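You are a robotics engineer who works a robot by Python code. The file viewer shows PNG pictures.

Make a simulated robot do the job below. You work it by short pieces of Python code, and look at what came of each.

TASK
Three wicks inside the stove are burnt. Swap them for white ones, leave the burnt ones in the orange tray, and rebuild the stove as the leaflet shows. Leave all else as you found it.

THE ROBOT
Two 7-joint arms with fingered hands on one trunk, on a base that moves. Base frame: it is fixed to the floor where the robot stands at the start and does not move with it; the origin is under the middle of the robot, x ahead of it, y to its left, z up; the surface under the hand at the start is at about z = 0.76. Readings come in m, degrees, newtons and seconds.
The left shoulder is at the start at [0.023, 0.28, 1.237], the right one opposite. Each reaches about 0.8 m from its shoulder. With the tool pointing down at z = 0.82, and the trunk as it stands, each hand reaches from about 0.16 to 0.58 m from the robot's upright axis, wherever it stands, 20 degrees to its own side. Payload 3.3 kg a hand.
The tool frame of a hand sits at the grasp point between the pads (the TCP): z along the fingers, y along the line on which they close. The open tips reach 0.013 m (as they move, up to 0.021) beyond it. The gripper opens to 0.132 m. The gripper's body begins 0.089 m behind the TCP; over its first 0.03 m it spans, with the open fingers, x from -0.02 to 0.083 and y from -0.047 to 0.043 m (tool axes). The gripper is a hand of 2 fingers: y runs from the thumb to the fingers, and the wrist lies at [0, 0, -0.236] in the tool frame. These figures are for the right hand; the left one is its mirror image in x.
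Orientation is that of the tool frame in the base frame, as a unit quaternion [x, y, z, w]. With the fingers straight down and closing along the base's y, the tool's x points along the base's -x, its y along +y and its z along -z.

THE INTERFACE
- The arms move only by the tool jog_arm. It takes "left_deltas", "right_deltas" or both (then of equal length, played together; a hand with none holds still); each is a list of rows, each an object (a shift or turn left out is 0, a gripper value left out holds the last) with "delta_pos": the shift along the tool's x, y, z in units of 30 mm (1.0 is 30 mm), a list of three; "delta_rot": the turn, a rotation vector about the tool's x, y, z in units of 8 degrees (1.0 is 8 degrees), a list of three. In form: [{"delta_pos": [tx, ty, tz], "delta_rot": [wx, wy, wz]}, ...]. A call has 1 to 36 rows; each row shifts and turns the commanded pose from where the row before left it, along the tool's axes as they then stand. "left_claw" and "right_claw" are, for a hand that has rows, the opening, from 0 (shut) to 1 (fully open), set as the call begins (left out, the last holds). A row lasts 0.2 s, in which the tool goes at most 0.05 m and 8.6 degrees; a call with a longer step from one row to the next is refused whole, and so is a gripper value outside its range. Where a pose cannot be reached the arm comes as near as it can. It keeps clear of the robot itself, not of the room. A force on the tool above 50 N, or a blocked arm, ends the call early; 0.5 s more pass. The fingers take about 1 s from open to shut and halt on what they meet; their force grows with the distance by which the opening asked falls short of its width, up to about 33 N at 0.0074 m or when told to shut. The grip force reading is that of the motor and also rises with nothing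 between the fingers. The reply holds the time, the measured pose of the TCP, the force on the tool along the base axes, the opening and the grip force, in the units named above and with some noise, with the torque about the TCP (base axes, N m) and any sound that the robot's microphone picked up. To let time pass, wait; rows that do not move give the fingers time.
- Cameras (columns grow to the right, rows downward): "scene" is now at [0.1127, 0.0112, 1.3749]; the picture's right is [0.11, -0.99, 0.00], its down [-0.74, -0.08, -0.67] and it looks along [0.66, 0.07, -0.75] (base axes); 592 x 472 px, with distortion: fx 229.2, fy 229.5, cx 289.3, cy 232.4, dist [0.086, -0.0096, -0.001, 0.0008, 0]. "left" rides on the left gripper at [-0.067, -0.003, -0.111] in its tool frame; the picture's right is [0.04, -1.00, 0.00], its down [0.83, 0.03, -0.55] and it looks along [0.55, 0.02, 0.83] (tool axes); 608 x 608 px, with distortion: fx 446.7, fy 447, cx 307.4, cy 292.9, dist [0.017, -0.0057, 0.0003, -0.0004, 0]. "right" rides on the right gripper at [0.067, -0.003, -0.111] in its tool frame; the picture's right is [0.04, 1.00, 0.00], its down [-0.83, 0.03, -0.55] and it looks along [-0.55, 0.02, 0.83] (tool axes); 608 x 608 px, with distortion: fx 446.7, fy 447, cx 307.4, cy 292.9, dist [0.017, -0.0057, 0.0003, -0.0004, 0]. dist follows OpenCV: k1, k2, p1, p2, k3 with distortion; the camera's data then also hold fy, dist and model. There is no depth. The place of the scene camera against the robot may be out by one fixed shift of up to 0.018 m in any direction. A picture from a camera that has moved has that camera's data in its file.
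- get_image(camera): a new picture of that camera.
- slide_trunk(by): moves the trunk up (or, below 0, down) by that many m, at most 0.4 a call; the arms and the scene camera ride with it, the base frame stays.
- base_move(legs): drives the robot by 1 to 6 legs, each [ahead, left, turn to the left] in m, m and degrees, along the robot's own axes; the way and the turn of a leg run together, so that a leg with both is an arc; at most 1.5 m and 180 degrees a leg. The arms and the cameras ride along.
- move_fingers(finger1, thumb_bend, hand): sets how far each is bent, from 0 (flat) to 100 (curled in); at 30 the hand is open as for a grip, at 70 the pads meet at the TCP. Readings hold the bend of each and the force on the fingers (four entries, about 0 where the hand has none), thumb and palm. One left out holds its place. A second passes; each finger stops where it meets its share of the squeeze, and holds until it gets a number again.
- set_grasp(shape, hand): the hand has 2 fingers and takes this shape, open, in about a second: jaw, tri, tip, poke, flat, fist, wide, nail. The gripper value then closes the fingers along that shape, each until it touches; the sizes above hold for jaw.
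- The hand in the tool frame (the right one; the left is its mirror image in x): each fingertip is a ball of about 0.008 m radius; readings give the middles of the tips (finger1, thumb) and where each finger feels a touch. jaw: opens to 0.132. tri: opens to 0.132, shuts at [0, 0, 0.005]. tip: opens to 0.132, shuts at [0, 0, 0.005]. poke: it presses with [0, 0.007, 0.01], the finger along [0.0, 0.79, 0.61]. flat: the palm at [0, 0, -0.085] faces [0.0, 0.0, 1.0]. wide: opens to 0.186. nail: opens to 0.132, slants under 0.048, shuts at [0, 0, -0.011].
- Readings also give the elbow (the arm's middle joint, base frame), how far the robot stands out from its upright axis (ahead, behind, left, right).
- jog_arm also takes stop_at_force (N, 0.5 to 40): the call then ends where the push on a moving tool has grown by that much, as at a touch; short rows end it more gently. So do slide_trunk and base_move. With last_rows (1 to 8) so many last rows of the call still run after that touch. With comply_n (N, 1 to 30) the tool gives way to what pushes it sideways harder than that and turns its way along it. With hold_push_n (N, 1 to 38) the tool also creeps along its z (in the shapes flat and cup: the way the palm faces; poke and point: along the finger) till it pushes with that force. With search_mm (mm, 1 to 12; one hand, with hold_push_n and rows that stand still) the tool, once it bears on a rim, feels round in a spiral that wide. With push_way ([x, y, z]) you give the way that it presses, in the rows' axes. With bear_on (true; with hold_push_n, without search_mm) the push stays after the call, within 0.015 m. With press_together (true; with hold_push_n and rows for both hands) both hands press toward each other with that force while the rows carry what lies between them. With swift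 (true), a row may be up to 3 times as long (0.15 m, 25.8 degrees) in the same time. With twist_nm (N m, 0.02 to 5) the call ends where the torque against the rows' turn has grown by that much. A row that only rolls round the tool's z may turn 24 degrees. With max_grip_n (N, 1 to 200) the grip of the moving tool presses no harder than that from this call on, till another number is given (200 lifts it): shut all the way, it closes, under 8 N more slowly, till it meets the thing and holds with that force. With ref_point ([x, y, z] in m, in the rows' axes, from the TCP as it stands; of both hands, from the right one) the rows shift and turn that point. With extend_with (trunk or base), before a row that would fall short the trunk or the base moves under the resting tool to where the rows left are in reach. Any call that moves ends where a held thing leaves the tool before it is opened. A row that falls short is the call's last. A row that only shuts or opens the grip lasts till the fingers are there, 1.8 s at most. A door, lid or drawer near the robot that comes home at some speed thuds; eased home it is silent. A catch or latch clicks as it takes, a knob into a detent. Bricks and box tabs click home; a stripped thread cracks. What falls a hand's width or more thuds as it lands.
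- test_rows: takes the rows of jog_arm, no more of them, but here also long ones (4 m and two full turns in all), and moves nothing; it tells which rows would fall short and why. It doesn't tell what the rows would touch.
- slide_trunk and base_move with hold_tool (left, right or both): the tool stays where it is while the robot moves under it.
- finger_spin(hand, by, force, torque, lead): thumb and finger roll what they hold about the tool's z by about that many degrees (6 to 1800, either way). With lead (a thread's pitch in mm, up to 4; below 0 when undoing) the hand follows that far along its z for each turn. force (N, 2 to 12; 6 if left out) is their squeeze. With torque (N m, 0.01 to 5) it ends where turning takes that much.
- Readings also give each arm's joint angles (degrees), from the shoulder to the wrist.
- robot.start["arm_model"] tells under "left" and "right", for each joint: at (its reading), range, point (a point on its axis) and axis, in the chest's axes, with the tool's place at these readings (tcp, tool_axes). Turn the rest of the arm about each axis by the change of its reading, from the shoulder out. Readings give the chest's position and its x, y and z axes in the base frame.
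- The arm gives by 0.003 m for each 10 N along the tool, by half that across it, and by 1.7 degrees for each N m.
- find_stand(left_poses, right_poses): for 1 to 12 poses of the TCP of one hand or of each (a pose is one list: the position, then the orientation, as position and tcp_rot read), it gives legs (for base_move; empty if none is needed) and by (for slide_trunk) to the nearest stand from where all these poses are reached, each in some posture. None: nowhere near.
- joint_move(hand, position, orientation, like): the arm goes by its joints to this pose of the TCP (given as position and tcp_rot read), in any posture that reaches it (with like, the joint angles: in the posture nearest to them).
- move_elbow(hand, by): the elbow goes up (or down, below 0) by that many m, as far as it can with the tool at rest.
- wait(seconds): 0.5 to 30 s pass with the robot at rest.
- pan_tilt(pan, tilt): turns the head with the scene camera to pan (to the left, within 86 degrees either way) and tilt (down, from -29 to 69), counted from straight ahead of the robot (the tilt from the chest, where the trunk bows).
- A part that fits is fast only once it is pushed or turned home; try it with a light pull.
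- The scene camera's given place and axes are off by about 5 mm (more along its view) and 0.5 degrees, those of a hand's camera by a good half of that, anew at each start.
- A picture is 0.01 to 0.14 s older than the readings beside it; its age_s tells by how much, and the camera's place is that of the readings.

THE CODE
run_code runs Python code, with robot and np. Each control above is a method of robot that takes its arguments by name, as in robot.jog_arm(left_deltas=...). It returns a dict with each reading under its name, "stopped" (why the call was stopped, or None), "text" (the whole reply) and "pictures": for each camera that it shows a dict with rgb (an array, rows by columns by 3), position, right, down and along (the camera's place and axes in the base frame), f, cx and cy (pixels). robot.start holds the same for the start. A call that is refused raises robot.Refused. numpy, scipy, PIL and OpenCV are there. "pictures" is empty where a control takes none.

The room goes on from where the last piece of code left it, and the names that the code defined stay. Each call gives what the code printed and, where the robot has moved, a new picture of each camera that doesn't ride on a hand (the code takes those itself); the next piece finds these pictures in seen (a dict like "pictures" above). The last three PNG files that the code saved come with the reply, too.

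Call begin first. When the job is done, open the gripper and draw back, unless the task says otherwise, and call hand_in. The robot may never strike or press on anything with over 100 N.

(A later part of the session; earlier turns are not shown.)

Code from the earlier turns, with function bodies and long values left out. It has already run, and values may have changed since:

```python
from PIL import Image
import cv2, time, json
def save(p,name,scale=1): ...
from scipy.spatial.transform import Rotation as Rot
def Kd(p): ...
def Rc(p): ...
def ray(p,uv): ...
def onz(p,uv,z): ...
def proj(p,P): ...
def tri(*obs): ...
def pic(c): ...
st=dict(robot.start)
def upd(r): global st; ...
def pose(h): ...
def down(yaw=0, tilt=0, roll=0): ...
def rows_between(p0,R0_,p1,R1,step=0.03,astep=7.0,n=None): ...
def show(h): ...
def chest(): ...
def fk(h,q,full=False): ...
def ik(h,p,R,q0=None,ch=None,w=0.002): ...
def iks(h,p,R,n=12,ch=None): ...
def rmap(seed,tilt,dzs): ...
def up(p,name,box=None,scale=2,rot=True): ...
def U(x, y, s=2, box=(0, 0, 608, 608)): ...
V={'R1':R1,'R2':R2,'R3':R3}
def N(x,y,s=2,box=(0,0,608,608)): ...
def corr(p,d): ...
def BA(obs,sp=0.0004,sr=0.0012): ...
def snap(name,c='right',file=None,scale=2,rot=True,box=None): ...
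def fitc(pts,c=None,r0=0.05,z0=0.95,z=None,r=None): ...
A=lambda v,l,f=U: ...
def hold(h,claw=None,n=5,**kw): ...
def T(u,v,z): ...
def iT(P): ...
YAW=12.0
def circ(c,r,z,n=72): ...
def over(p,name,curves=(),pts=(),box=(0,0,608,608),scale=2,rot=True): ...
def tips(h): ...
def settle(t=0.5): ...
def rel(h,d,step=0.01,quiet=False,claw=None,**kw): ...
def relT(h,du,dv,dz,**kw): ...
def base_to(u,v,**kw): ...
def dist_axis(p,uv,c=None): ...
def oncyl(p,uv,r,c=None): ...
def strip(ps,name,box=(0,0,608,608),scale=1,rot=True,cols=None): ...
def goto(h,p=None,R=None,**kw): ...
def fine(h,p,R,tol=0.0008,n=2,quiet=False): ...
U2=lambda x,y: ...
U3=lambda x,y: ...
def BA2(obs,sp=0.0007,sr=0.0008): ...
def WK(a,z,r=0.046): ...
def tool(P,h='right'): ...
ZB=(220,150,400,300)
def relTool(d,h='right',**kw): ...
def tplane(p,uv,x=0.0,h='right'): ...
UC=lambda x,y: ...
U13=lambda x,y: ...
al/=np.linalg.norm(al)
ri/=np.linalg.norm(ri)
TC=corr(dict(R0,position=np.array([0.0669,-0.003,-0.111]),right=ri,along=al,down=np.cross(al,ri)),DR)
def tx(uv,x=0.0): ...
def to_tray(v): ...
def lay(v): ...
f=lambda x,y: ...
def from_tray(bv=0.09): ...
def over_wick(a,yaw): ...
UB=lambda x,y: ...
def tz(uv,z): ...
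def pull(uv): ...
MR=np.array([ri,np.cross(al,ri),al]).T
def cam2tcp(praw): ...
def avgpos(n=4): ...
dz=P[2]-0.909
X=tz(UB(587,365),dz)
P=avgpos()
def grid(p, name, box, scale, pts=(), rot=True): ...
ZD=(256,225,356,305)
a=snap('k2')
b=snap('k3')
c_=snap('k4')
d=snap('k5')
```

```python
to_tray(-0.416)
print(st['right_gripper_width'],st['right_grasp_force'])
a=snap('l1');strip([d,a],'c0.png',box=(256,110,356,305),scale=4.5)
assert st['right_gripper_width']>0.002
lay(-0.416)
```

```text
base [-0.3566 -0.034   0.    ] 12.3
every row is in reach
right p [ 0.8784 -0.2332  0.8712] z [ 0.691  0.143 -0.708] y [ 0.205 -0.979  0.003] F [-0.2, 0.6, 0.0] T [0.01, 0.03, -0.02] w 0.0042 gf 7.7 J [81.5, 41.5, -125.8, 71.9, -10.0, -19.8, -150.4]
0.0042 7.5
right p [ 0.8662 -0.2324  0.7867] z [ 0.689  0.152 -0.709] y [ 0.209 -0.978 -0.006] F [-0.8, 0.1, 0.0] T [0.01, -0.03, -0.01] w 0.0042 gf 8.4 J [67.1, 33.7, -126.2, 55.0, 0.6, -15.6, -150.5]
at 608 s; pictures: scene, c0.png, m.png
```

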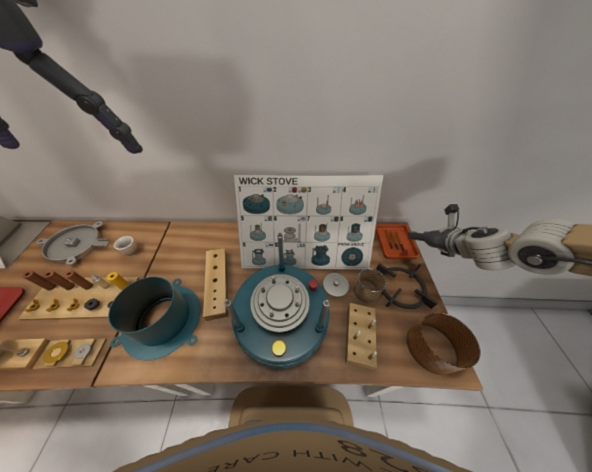

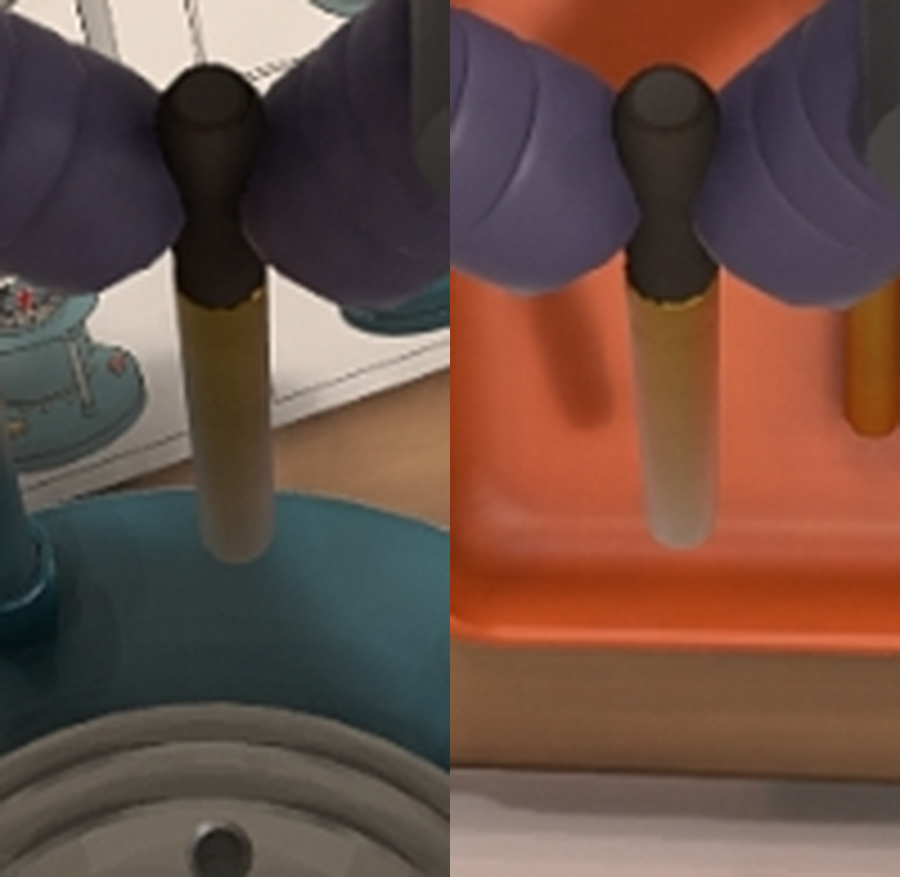

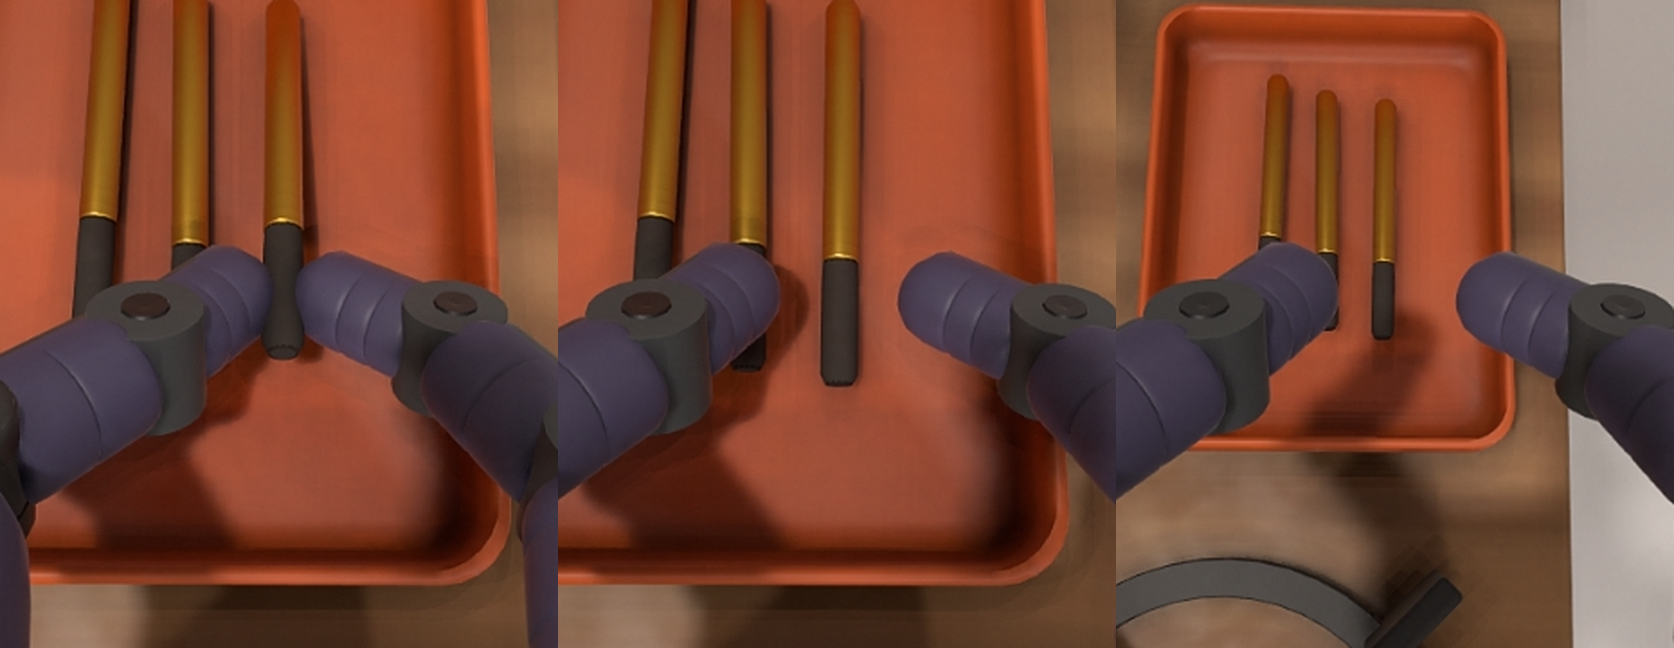

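```python
from_tray(0.085)
WW={'w4':np.array([0.5586,-0.1131]),'w5':np.array([0.523,-0.0773]),'w8':np.array([0.4871,-0.1130])};ZW=0.8432
def over_white(n):
    R=down(0)
    goto('right',[*WW[n],1.05],R,quiet=True,claw=0.12)
    print(goto('right',[*WW[n],0.84],R,test=True).split('\n')[0])
    goto('right',[*WW[n],0.90],R,step=0.015,quiet=True,stop_at_force=4)
    goto('right',[*WW[n],ZW+0.02],R,step=0.008,stop_at_force=3);settle()
    P=avgpos();a=snap('m1');grid(a,'c0.png',ZB,6,[[0,0,P[2]-ZW],[0,0,P[2]-0.796]]);return P
P=over_white('w4')
```

```text
base [-0.3597  0.0864  0.    ] 12.2
every row is in reach
right p [ 0.5589 -0.1121  0.8638] z [-0.002  0.002 -1.   ] y [0.    1.    0.002] F [0.6, -0.1, 0.0] T [0.01, -0.04, 0.02] w 0.0156 gf 0.0 J [93.1, 45.9, -122.9, 111.9, -60.1, -9.5, 75.1]
avg [ 0.5591 -0.1124  0.8635] sd mm [0.54 0.36 0.04]
at 631 s; pictures: scene, c0.png
```

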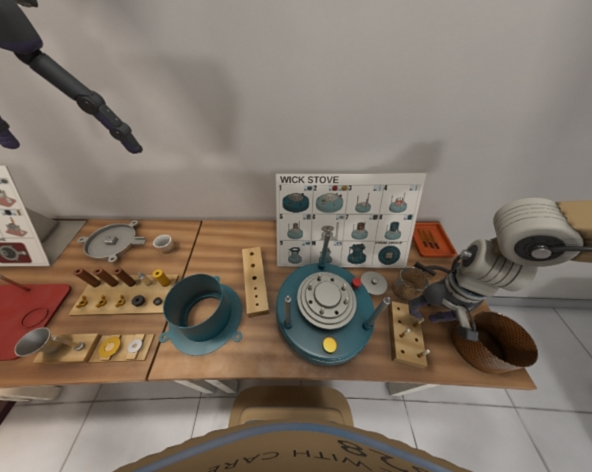

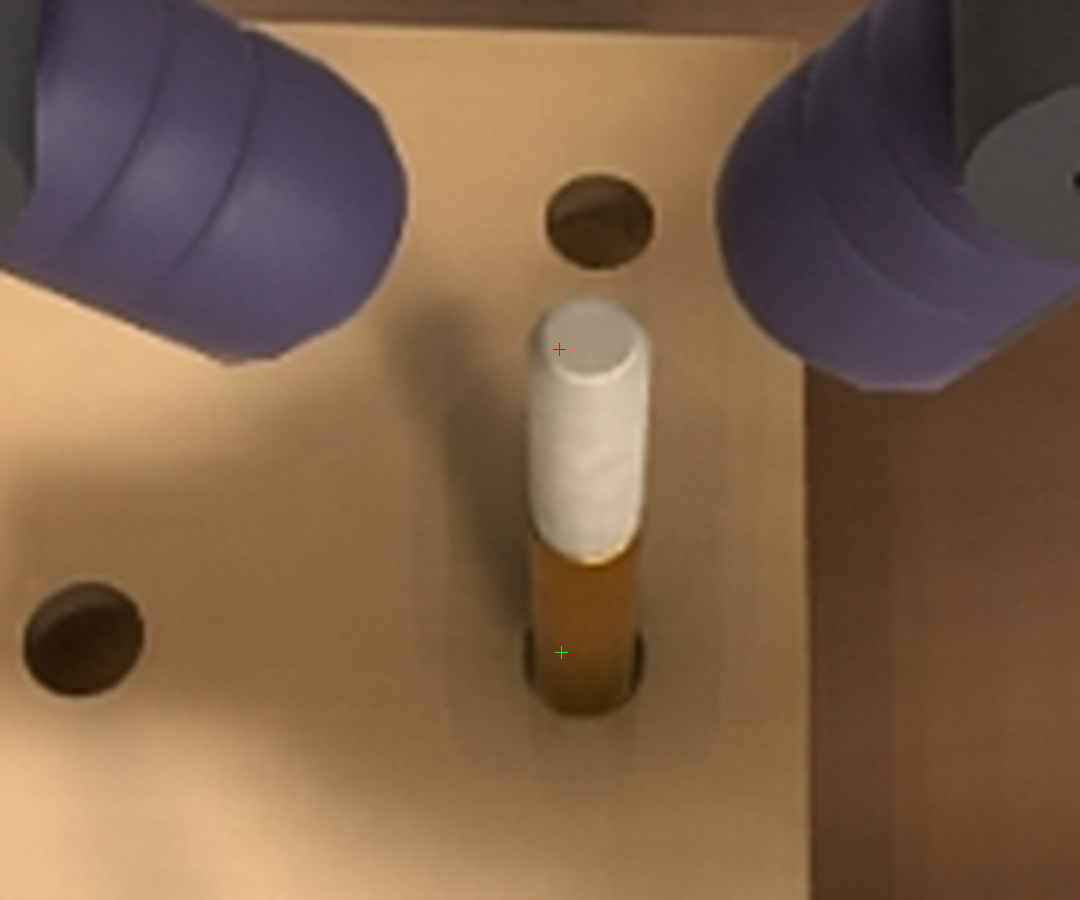

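```python
ims=[];BX={}
for v in ('a1','d2','a4','a5'):
    for n in ('w4','w5','w8'):
        c=proj(V[v],[*WW[n],ZW])[0];b=(int(c[0])-15,int(c[1])-15,int(c[0])+15,int(c[1])+15);BX[v,n]=b
        im=np.array(Image.fromarray(V[v]['rgb']).crop(b).resize((300,300),Image.LANCZOS))
        for z,col in ((ZW,(255,0,0)),(ZW+0.002,(0,160,0))):
            q=(proj(V[v],[*WW[n],z])[0]-b[:2]+0.5)*10-0.5;cv2.drawMarker(im,tuple(np.round(q).astype(int)),col,cv2.MARKER_CROSS,10,1)
        ims.append(Image.fromarray(im))
M=Image.new('RGB',(1200,900))
for i,im in enumerate(ims): M.paste(im,(300*(i//3),300*(i%3)))
M.save('m.png')
```

```text
at 631 s; pictures: m.png
```

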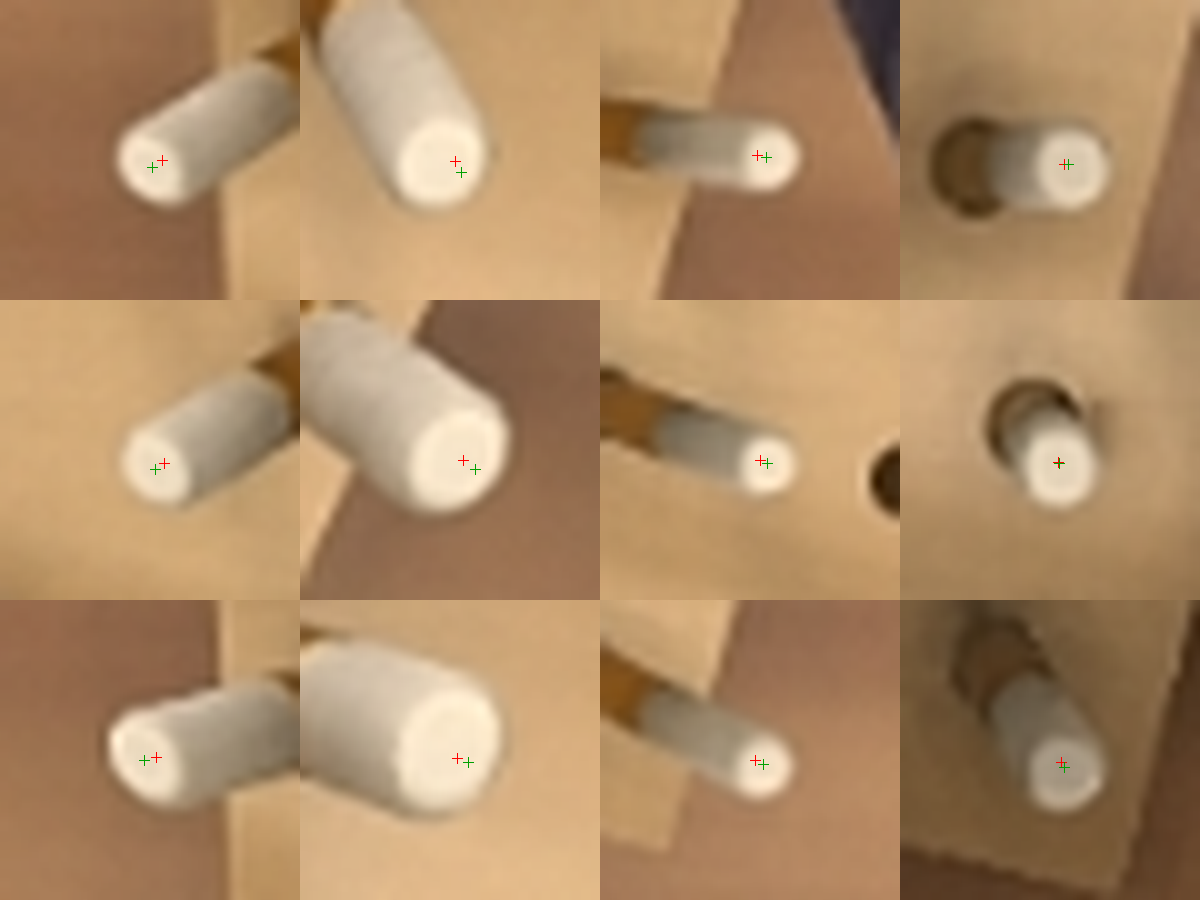

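```python
ZW=0.845
def lower_white(P,top,hole):
    dz=P[2]-ZW;X=tz(UB(*top),dz);H=tz(UB(*hole),P[2]-0.796);print(X,H)
    relTool([X[0]+0.0005,X[1]+0.0003,0],quiet=True)
    r=relTool([0,0,dz+0.003],step=0.003,stop_at_force=2.5,quiet=True);settle();P2=avgpos()
    z=(P2[2]+P[2]-dz-0.003)/2
    a=snap('m2');grid(a,'c0.png',(256,190,356,305),8,[[-0.0005,-0.0003,z-ZW],[-0.0005,-0.0003,z-0.796]]);return z
z=lower_white(P,(590,338),(584,660))
```

```text
[ 0.0002 -0.0017  0.0185] [ 0.0005 -0.0016  0.0675]
avg [ 0.5582 -0.1143  0.8409] sd mm [0.49 0.35 0.56]
at 635 s; pictures: scene, c0.png
```

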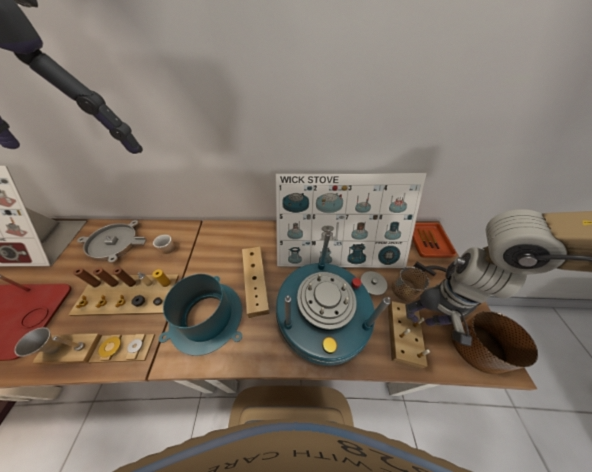

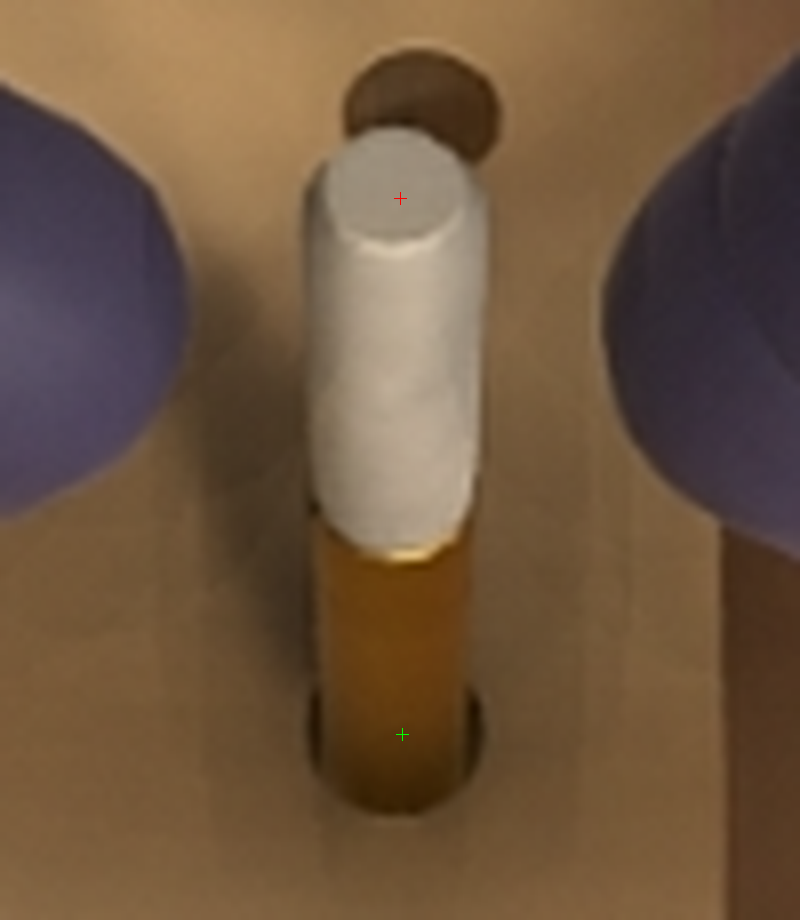

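```python
ZE=(256,110,356,305)
def take_white():
    hold('right',0.0,10,max_grip_n=8);settle();show('right');b=snap('m3')
    r=rel('right',[0,0,0.055],step=0.004,stop_at_force=4);settle();c_=snap('m4')
    rel('right',[0,0,0.05],step=0.01);settle();d=snap('m5')
    strip([V['m2'],b,c_,d],'m.png',box=ZE,scale=4.5)
take_white()
```

```text
right p [ 0.5578 -0.1146  0.8415] z [-0.002  0.002 -1.   ] y [0.    1.    0.002] F [1.0, 0.3, 0.0] T [0.03, 0.0, 0.01] w 0.0033 gf 8.0 J [89.5, 45.3, -123.5, 109.1, -57.4, -11.4, 72.9]
right p [ 0.5581 -0.1136  0.8962] z [-0.002  0.002 -1.   ] y [0.    1.    0.002] F [0.6, -0.1, -0.2] T [-0.02, -0.04, -0.01] w 0.0033 gf 7.9 J [97.5, 47.9, -120.2, 116.2, -65.2, -6.6, 77.7]
right p [ 0.5572 -0.1141  0.9463] z [ 0.     0.002 -1.   ] y [0.    1.    0.002] F [-1.5, -0.3, -0.1] T [0.02, 0.0, -0.01] w 0.0033 gf 8.1 J [104.8, 50.0, -116.8, 121.1, -71.7, -0.4, 81.1]
at 644 s; pictures: scene, m.png
```

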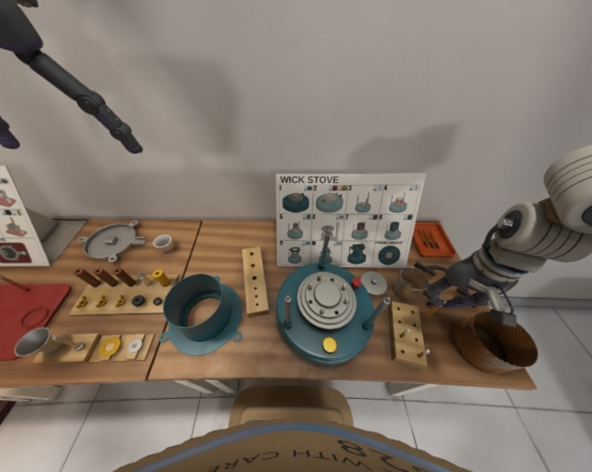

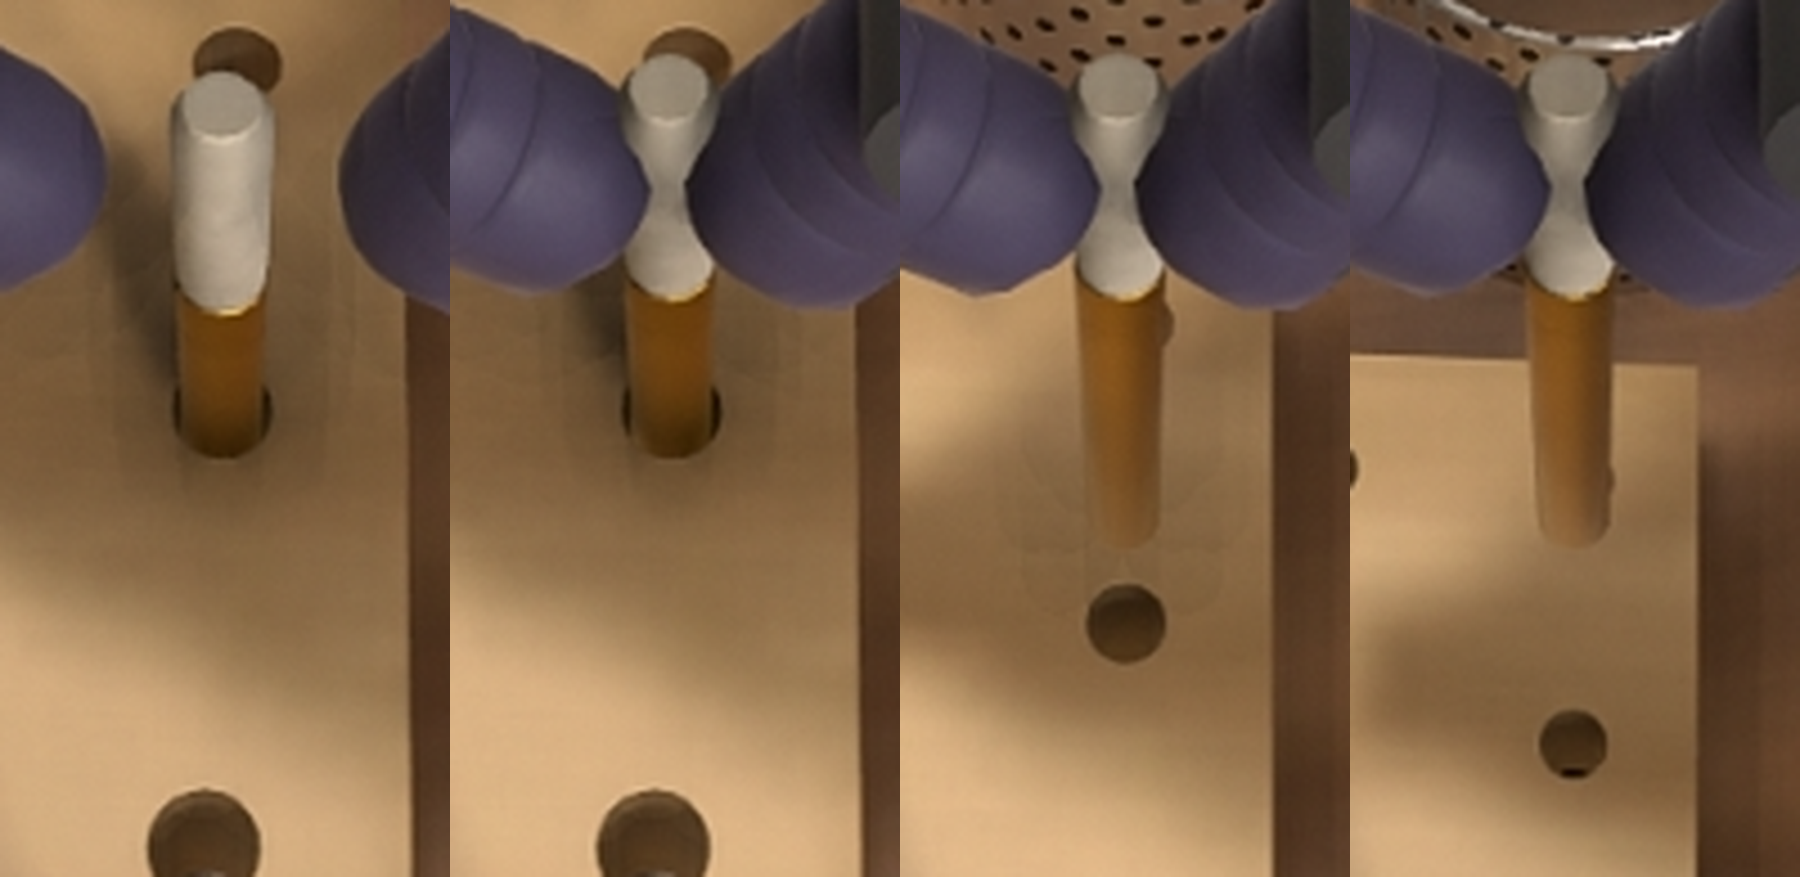

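```python
UE=lambda x,y:U(x,y,4.5,ZE)
ZF=(266,130,346,210);UF=lambda x,y:U(x,y,10,ZF)
def over_socket(a,yaw):
    rel('right',[0,0,1.105-pose('right')[0][2]],step=0.02,quiet=True)
    goto('right',WK(a,1.105),down(YAW+yaw),step=0.02,quiet=True)
    goto('right',WK(a,1.02),down(YAW+yaw),step=0.012,quiet=True,stop_at_force=3)
    goto('right',WK(a,0.977),down(YAW+yaw),step=0.008,stop_at_force=2);settle()
    P=avgpos(2);p=snap('n1');up(p,'c0.png',ZF,10);strip([V['m5'],p],'m.png',box=ZE,scale=4.5);return P
print(tz(UE(223,548),0.0765),tz(UE(218,87),-0.004))
P=over_socket(-22.5,-22.5)
```

```text
[ 0.0003 -0.      0.0765] [-0.002   0.0002 -0.004 ]
right p [0.5907 0.116  0.977 ] z [-0.003  0.006 -1.   ] y [0.183 0.983 0.006] F [-0.9, 0.0, -0.4] T [0.0, 0.01, 0.03] w 0.0036 gf 7.7 J [110.1, 3.1, -120.3, 88.6, -60.8, 20.1, 108.2]
avg [0.5909 0.1161 0.9766] sd mm [0.27 0.26 0.5 ]
at 658 s; pictures: scene, c0.png, m.png
```

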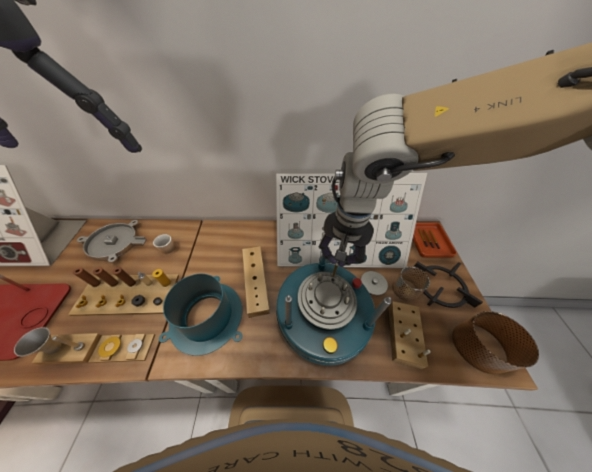

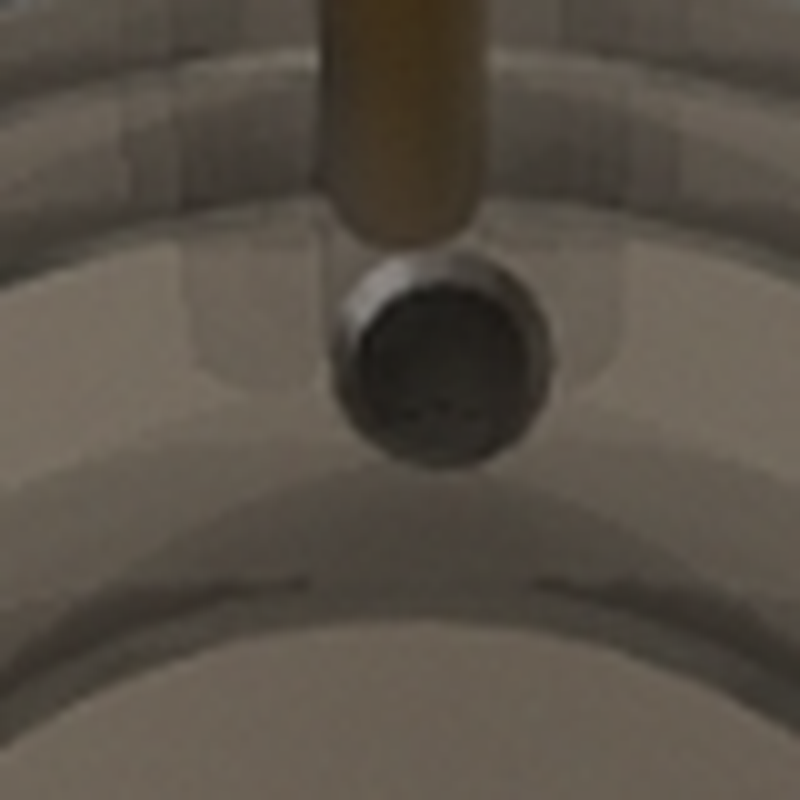

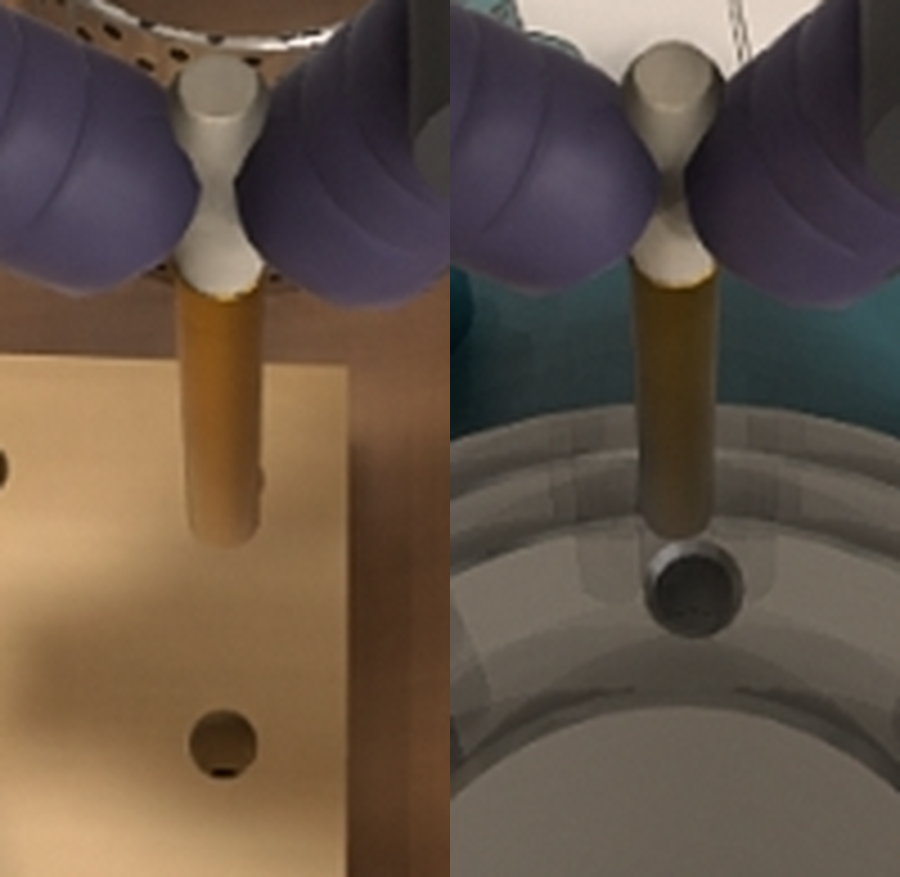

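```python
def aim(P,low,sock):
    B=tz(UF(*low),0.0765)-[0.0034,0,0];S=tz(UF(*sock),P[2]-0.8845);print('bottom',B,'socket',S);return B,S
B,S=aim(P,(404,251),(443,359))
d=S-B
relTool([d[0],d[1],0.009],step=0.005,quiet=True);a=snap('n2')
r=relTool([0,0,0.022],step=0.004,stop_at_force=2);b=snap('n3')
strip([a,b],'m.png',box=ZE,scale=4.5)
```

```text
bottom [-0.0039 -0.0003  0.0765] socket [-0.0009 -0.0021  0.0921]
right p [0.588  0.1129 0.9455] z [-0.003  0.006 -1.   ] y [0.183 0.983 0.006] F [-0.6, 0.4, 0.6] T [0.0, 0.0, -0.03] w 0.0036 gf 8.4 J [105.9, 2.9, -121.6, 88.2, -59.2, 16.1, 108.2]
at 661 s; pictures: scene, m.png
```

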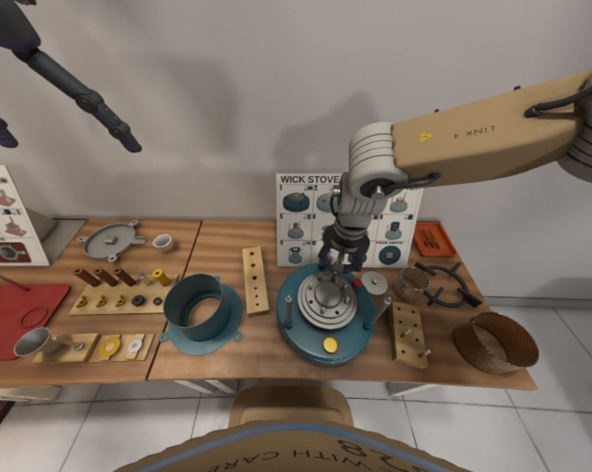

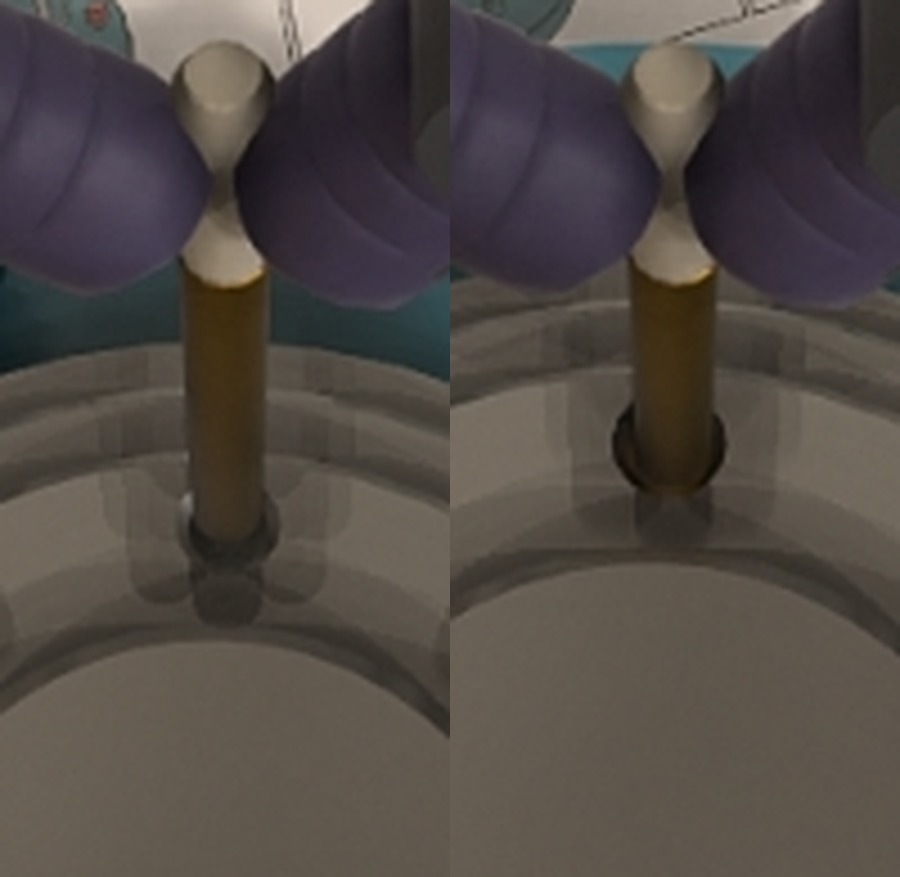

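```python
def finish_insert(dx=0,dy=0):
    z=pose('right')[0][2]
    r=relTool([dx,dy,z-0.9055],step=0.004,stop_at_force=2.5);a=snap('n4')
    hold('right',0.12,5);settle();b=snap('n5')
    rel('right',[0,0,0.05],step=0.01,quiet=True,stop_at_force=3);settle();c_=snap('n6')
    strip([a,b],'m.png',box=ZB,scale=4);up(c_,'c0.png',box=(150,60,460,320),scale=3.5)
finish_insert(-0.0006,0.0005)
```

```text
right p [0.5887 0.1142 0.9067] z [-0.003  0.006 -1.   ] y [0.183 0.983 0.006] F [-0.6, 0.3, 0.3] T [0.01, 0.0, 0.0] w 0.0036 gf 7.7 J [101.1, 1.1, -125.1, 84.9, -55.6, 13.4, 107.3]
at 668 s; pictures: scene, m.png, c0.png
```

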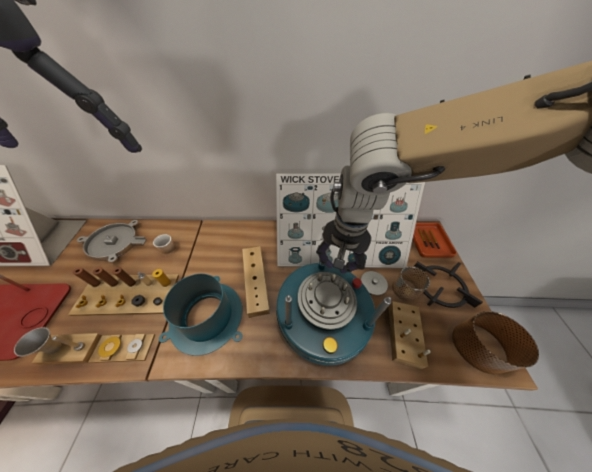

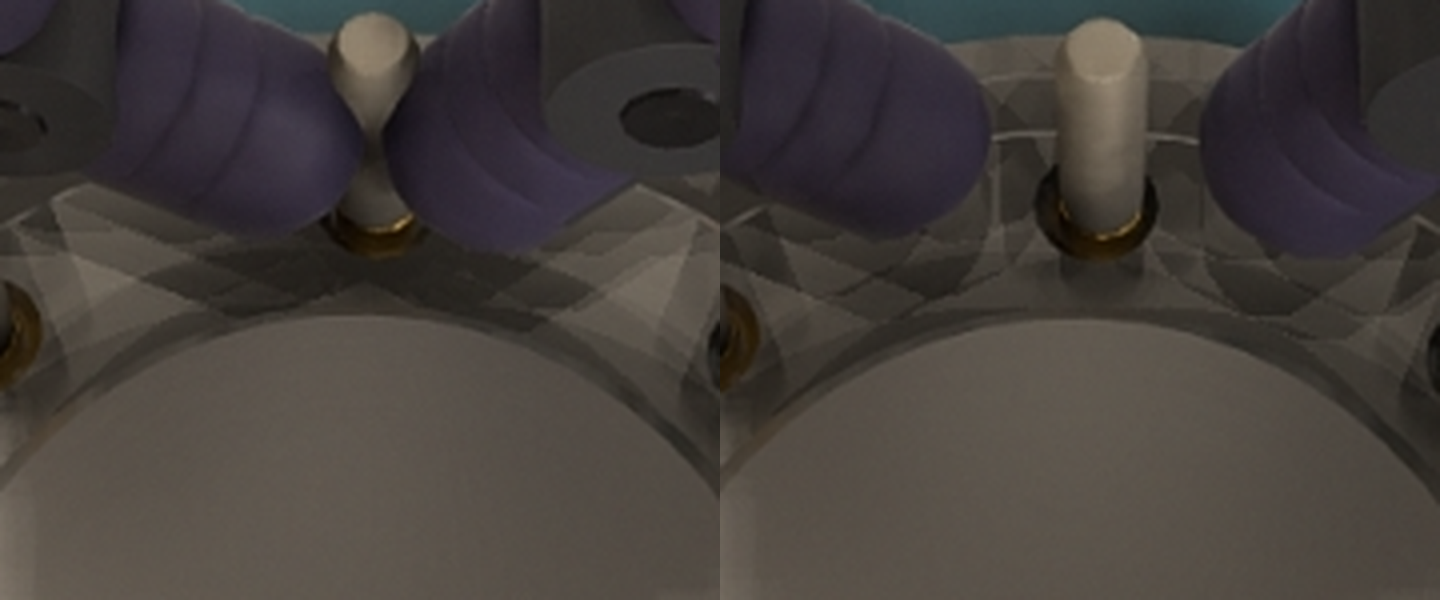

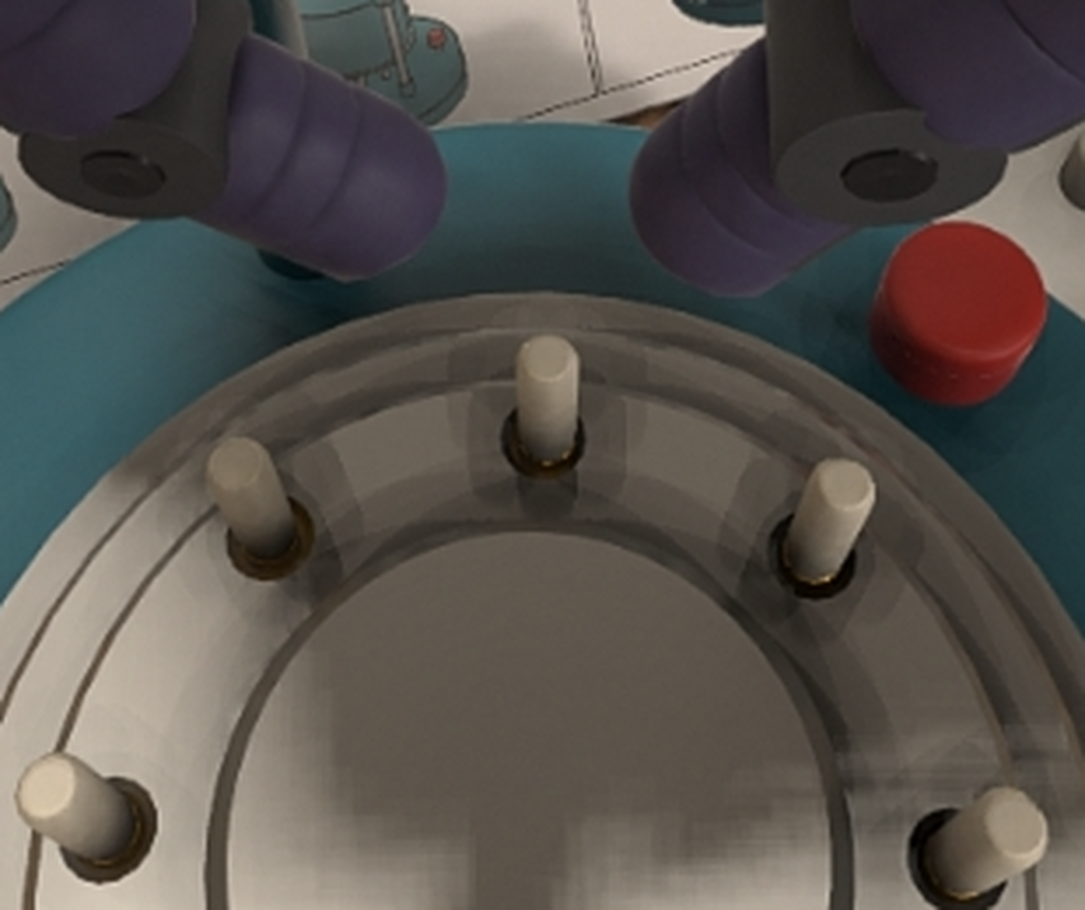

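```python
def leave_stove():
    rel('right',[0,0,1.07-pose('right')[0][2]],step=0.02,quiet=True)
leave_stove();P=over_white('w5')
```

```text
every row is in reach
right p [ 0.5228 -0.0779  0.8655] z [-0.002 -0.002 -1.   ] y [ 0.002  1.    -0.002] F [0.1, -0.1, -0.2] T [0.02, -0.02, 0.02] w 0.0171 gf 0.0 J [94.3, 38.9, -124.7, 119.9, -60.0, -13.0, 88.8]
avg [ 0.5228 -0.0773  0.8659] sd mm [0.08 0.82 0.2 ]
at 684 s; pictures: scene, c0.png
```

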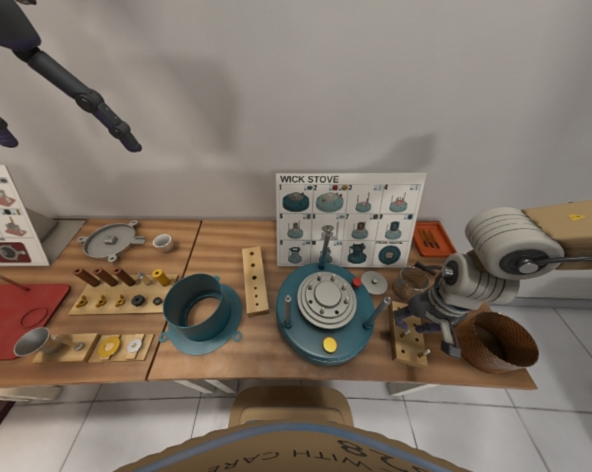

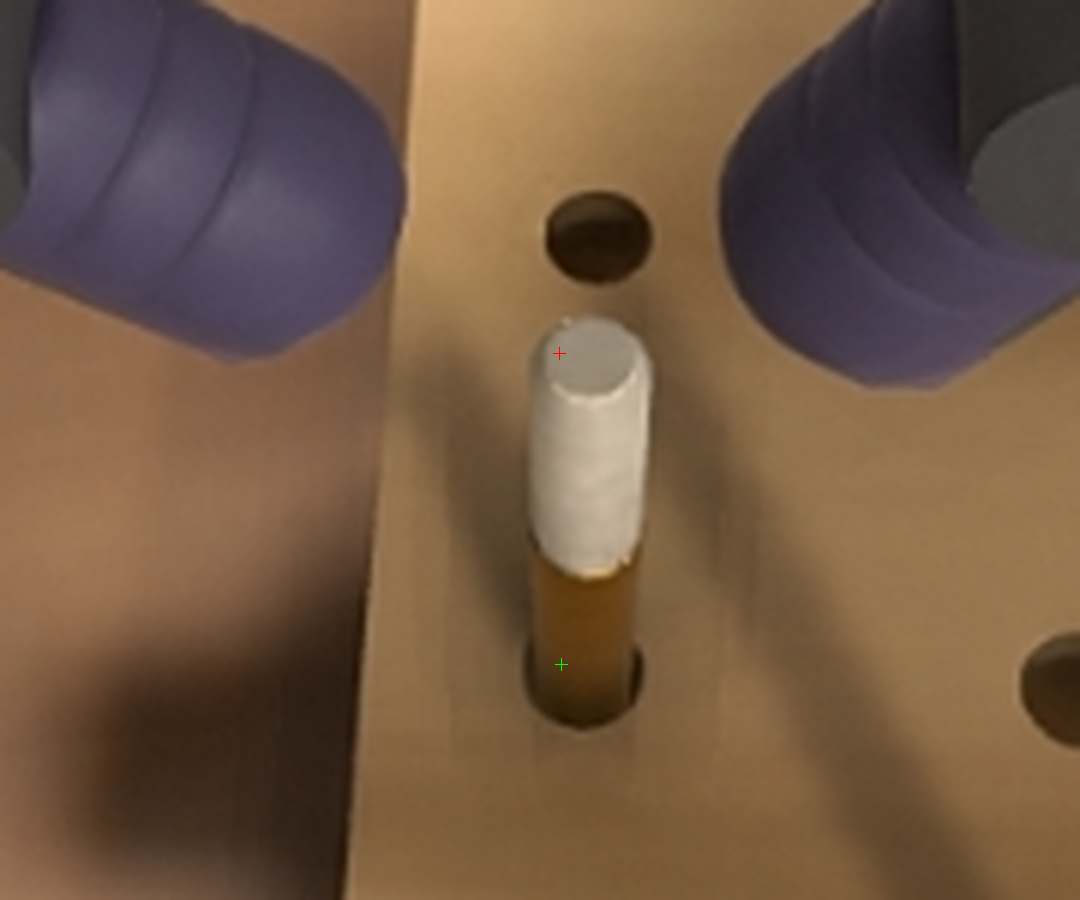

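```python
def lower_white(P,top,hole,x0=0.0001):
    dz=P[2]-ZW;X=tz(UB(*top),dz);H=tz(UB(*hole),P[2]-0.796);print(X,H)
    relTool([X[0]-x0,X[1]+0.0003,0],quiet=True)
    r=relTool([0,0,dz+0.003],step=0.003,stop_at_force=2.5,quiet=True);settle();P2=avgpos()
    z=(P2[2]+P[2]-dz-0.003)/2
    a=snap('m2');grid(a,'c0.png',(256,190,356,305),8,[[x0,-0.0003,z-ZW],[x0,-0.0003,z-0.796]]);return z
z=lower_white(P,(592,356),(584,672));print(z)
```

```text
[ 0.0001 -0.0019  0.0209] [ 0.0005 -0.0016  0.0699]
avg [ 0.5235 -0.0788  0.8416] sd mm [0.05 0.45 0.24]
0.8418174698888629
at 688 s; pictures: scene, c0.png
```

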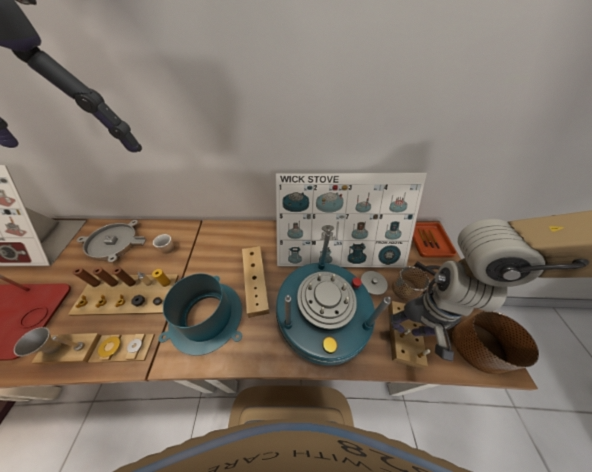

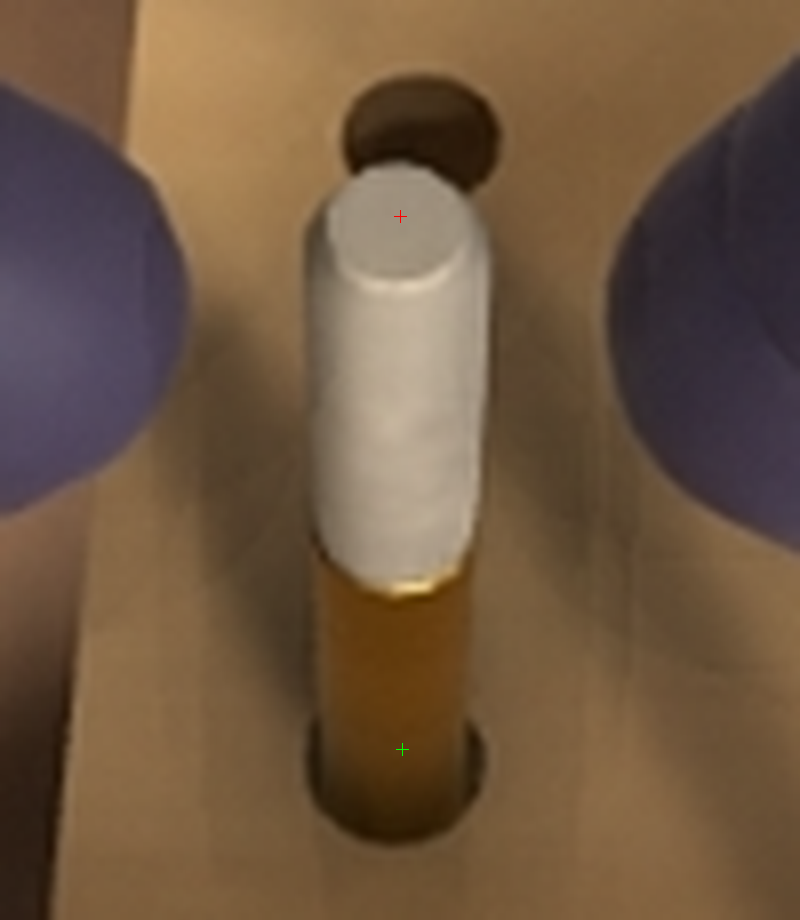

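```python
relTool([0.0003,0,0],quiet=True);settle();snap('m2')
take_white()
```

```text
right p [ 0.5235 -0.0783  0.8418] z [-0.    -0.002 -1.   ] y [ 0.002  1.    -0.002] F [-0.7, -1.3, 0.8] T [0.03, 0.0, 0.02] w 0.0044 gf 8.2 J [90.2, 38.5, -125.4, 116.3, -57.4, -15.4, 85.6]
right p [ 0.5232 -0.078   0.8976] z [-0.    -0.002 -1.   ] y [ 0.002  1.    -0.002] F [0.0, 0.0, -0.3] T [-0.02, -0.02, 0.0] w 0.0044 gf 7.9 J [99.3, 40.2, -124.0, 123.8, -62.5, -9.7, 91.5]
right p [ 0.5231 -0.0783  0.9475] z [-0.    -0.002 -1.   ] y [ 0.002  1.    -0.002] F [0.8, -0.1, 0.5] T [0.05, 0.01, -0.03] w 0.0044 gf 8.1 J [107.2, 42.2, -120.4, 129.2, -67.6, -2.3, 95.5]
at 698 s; pictures: scene, m.png
```

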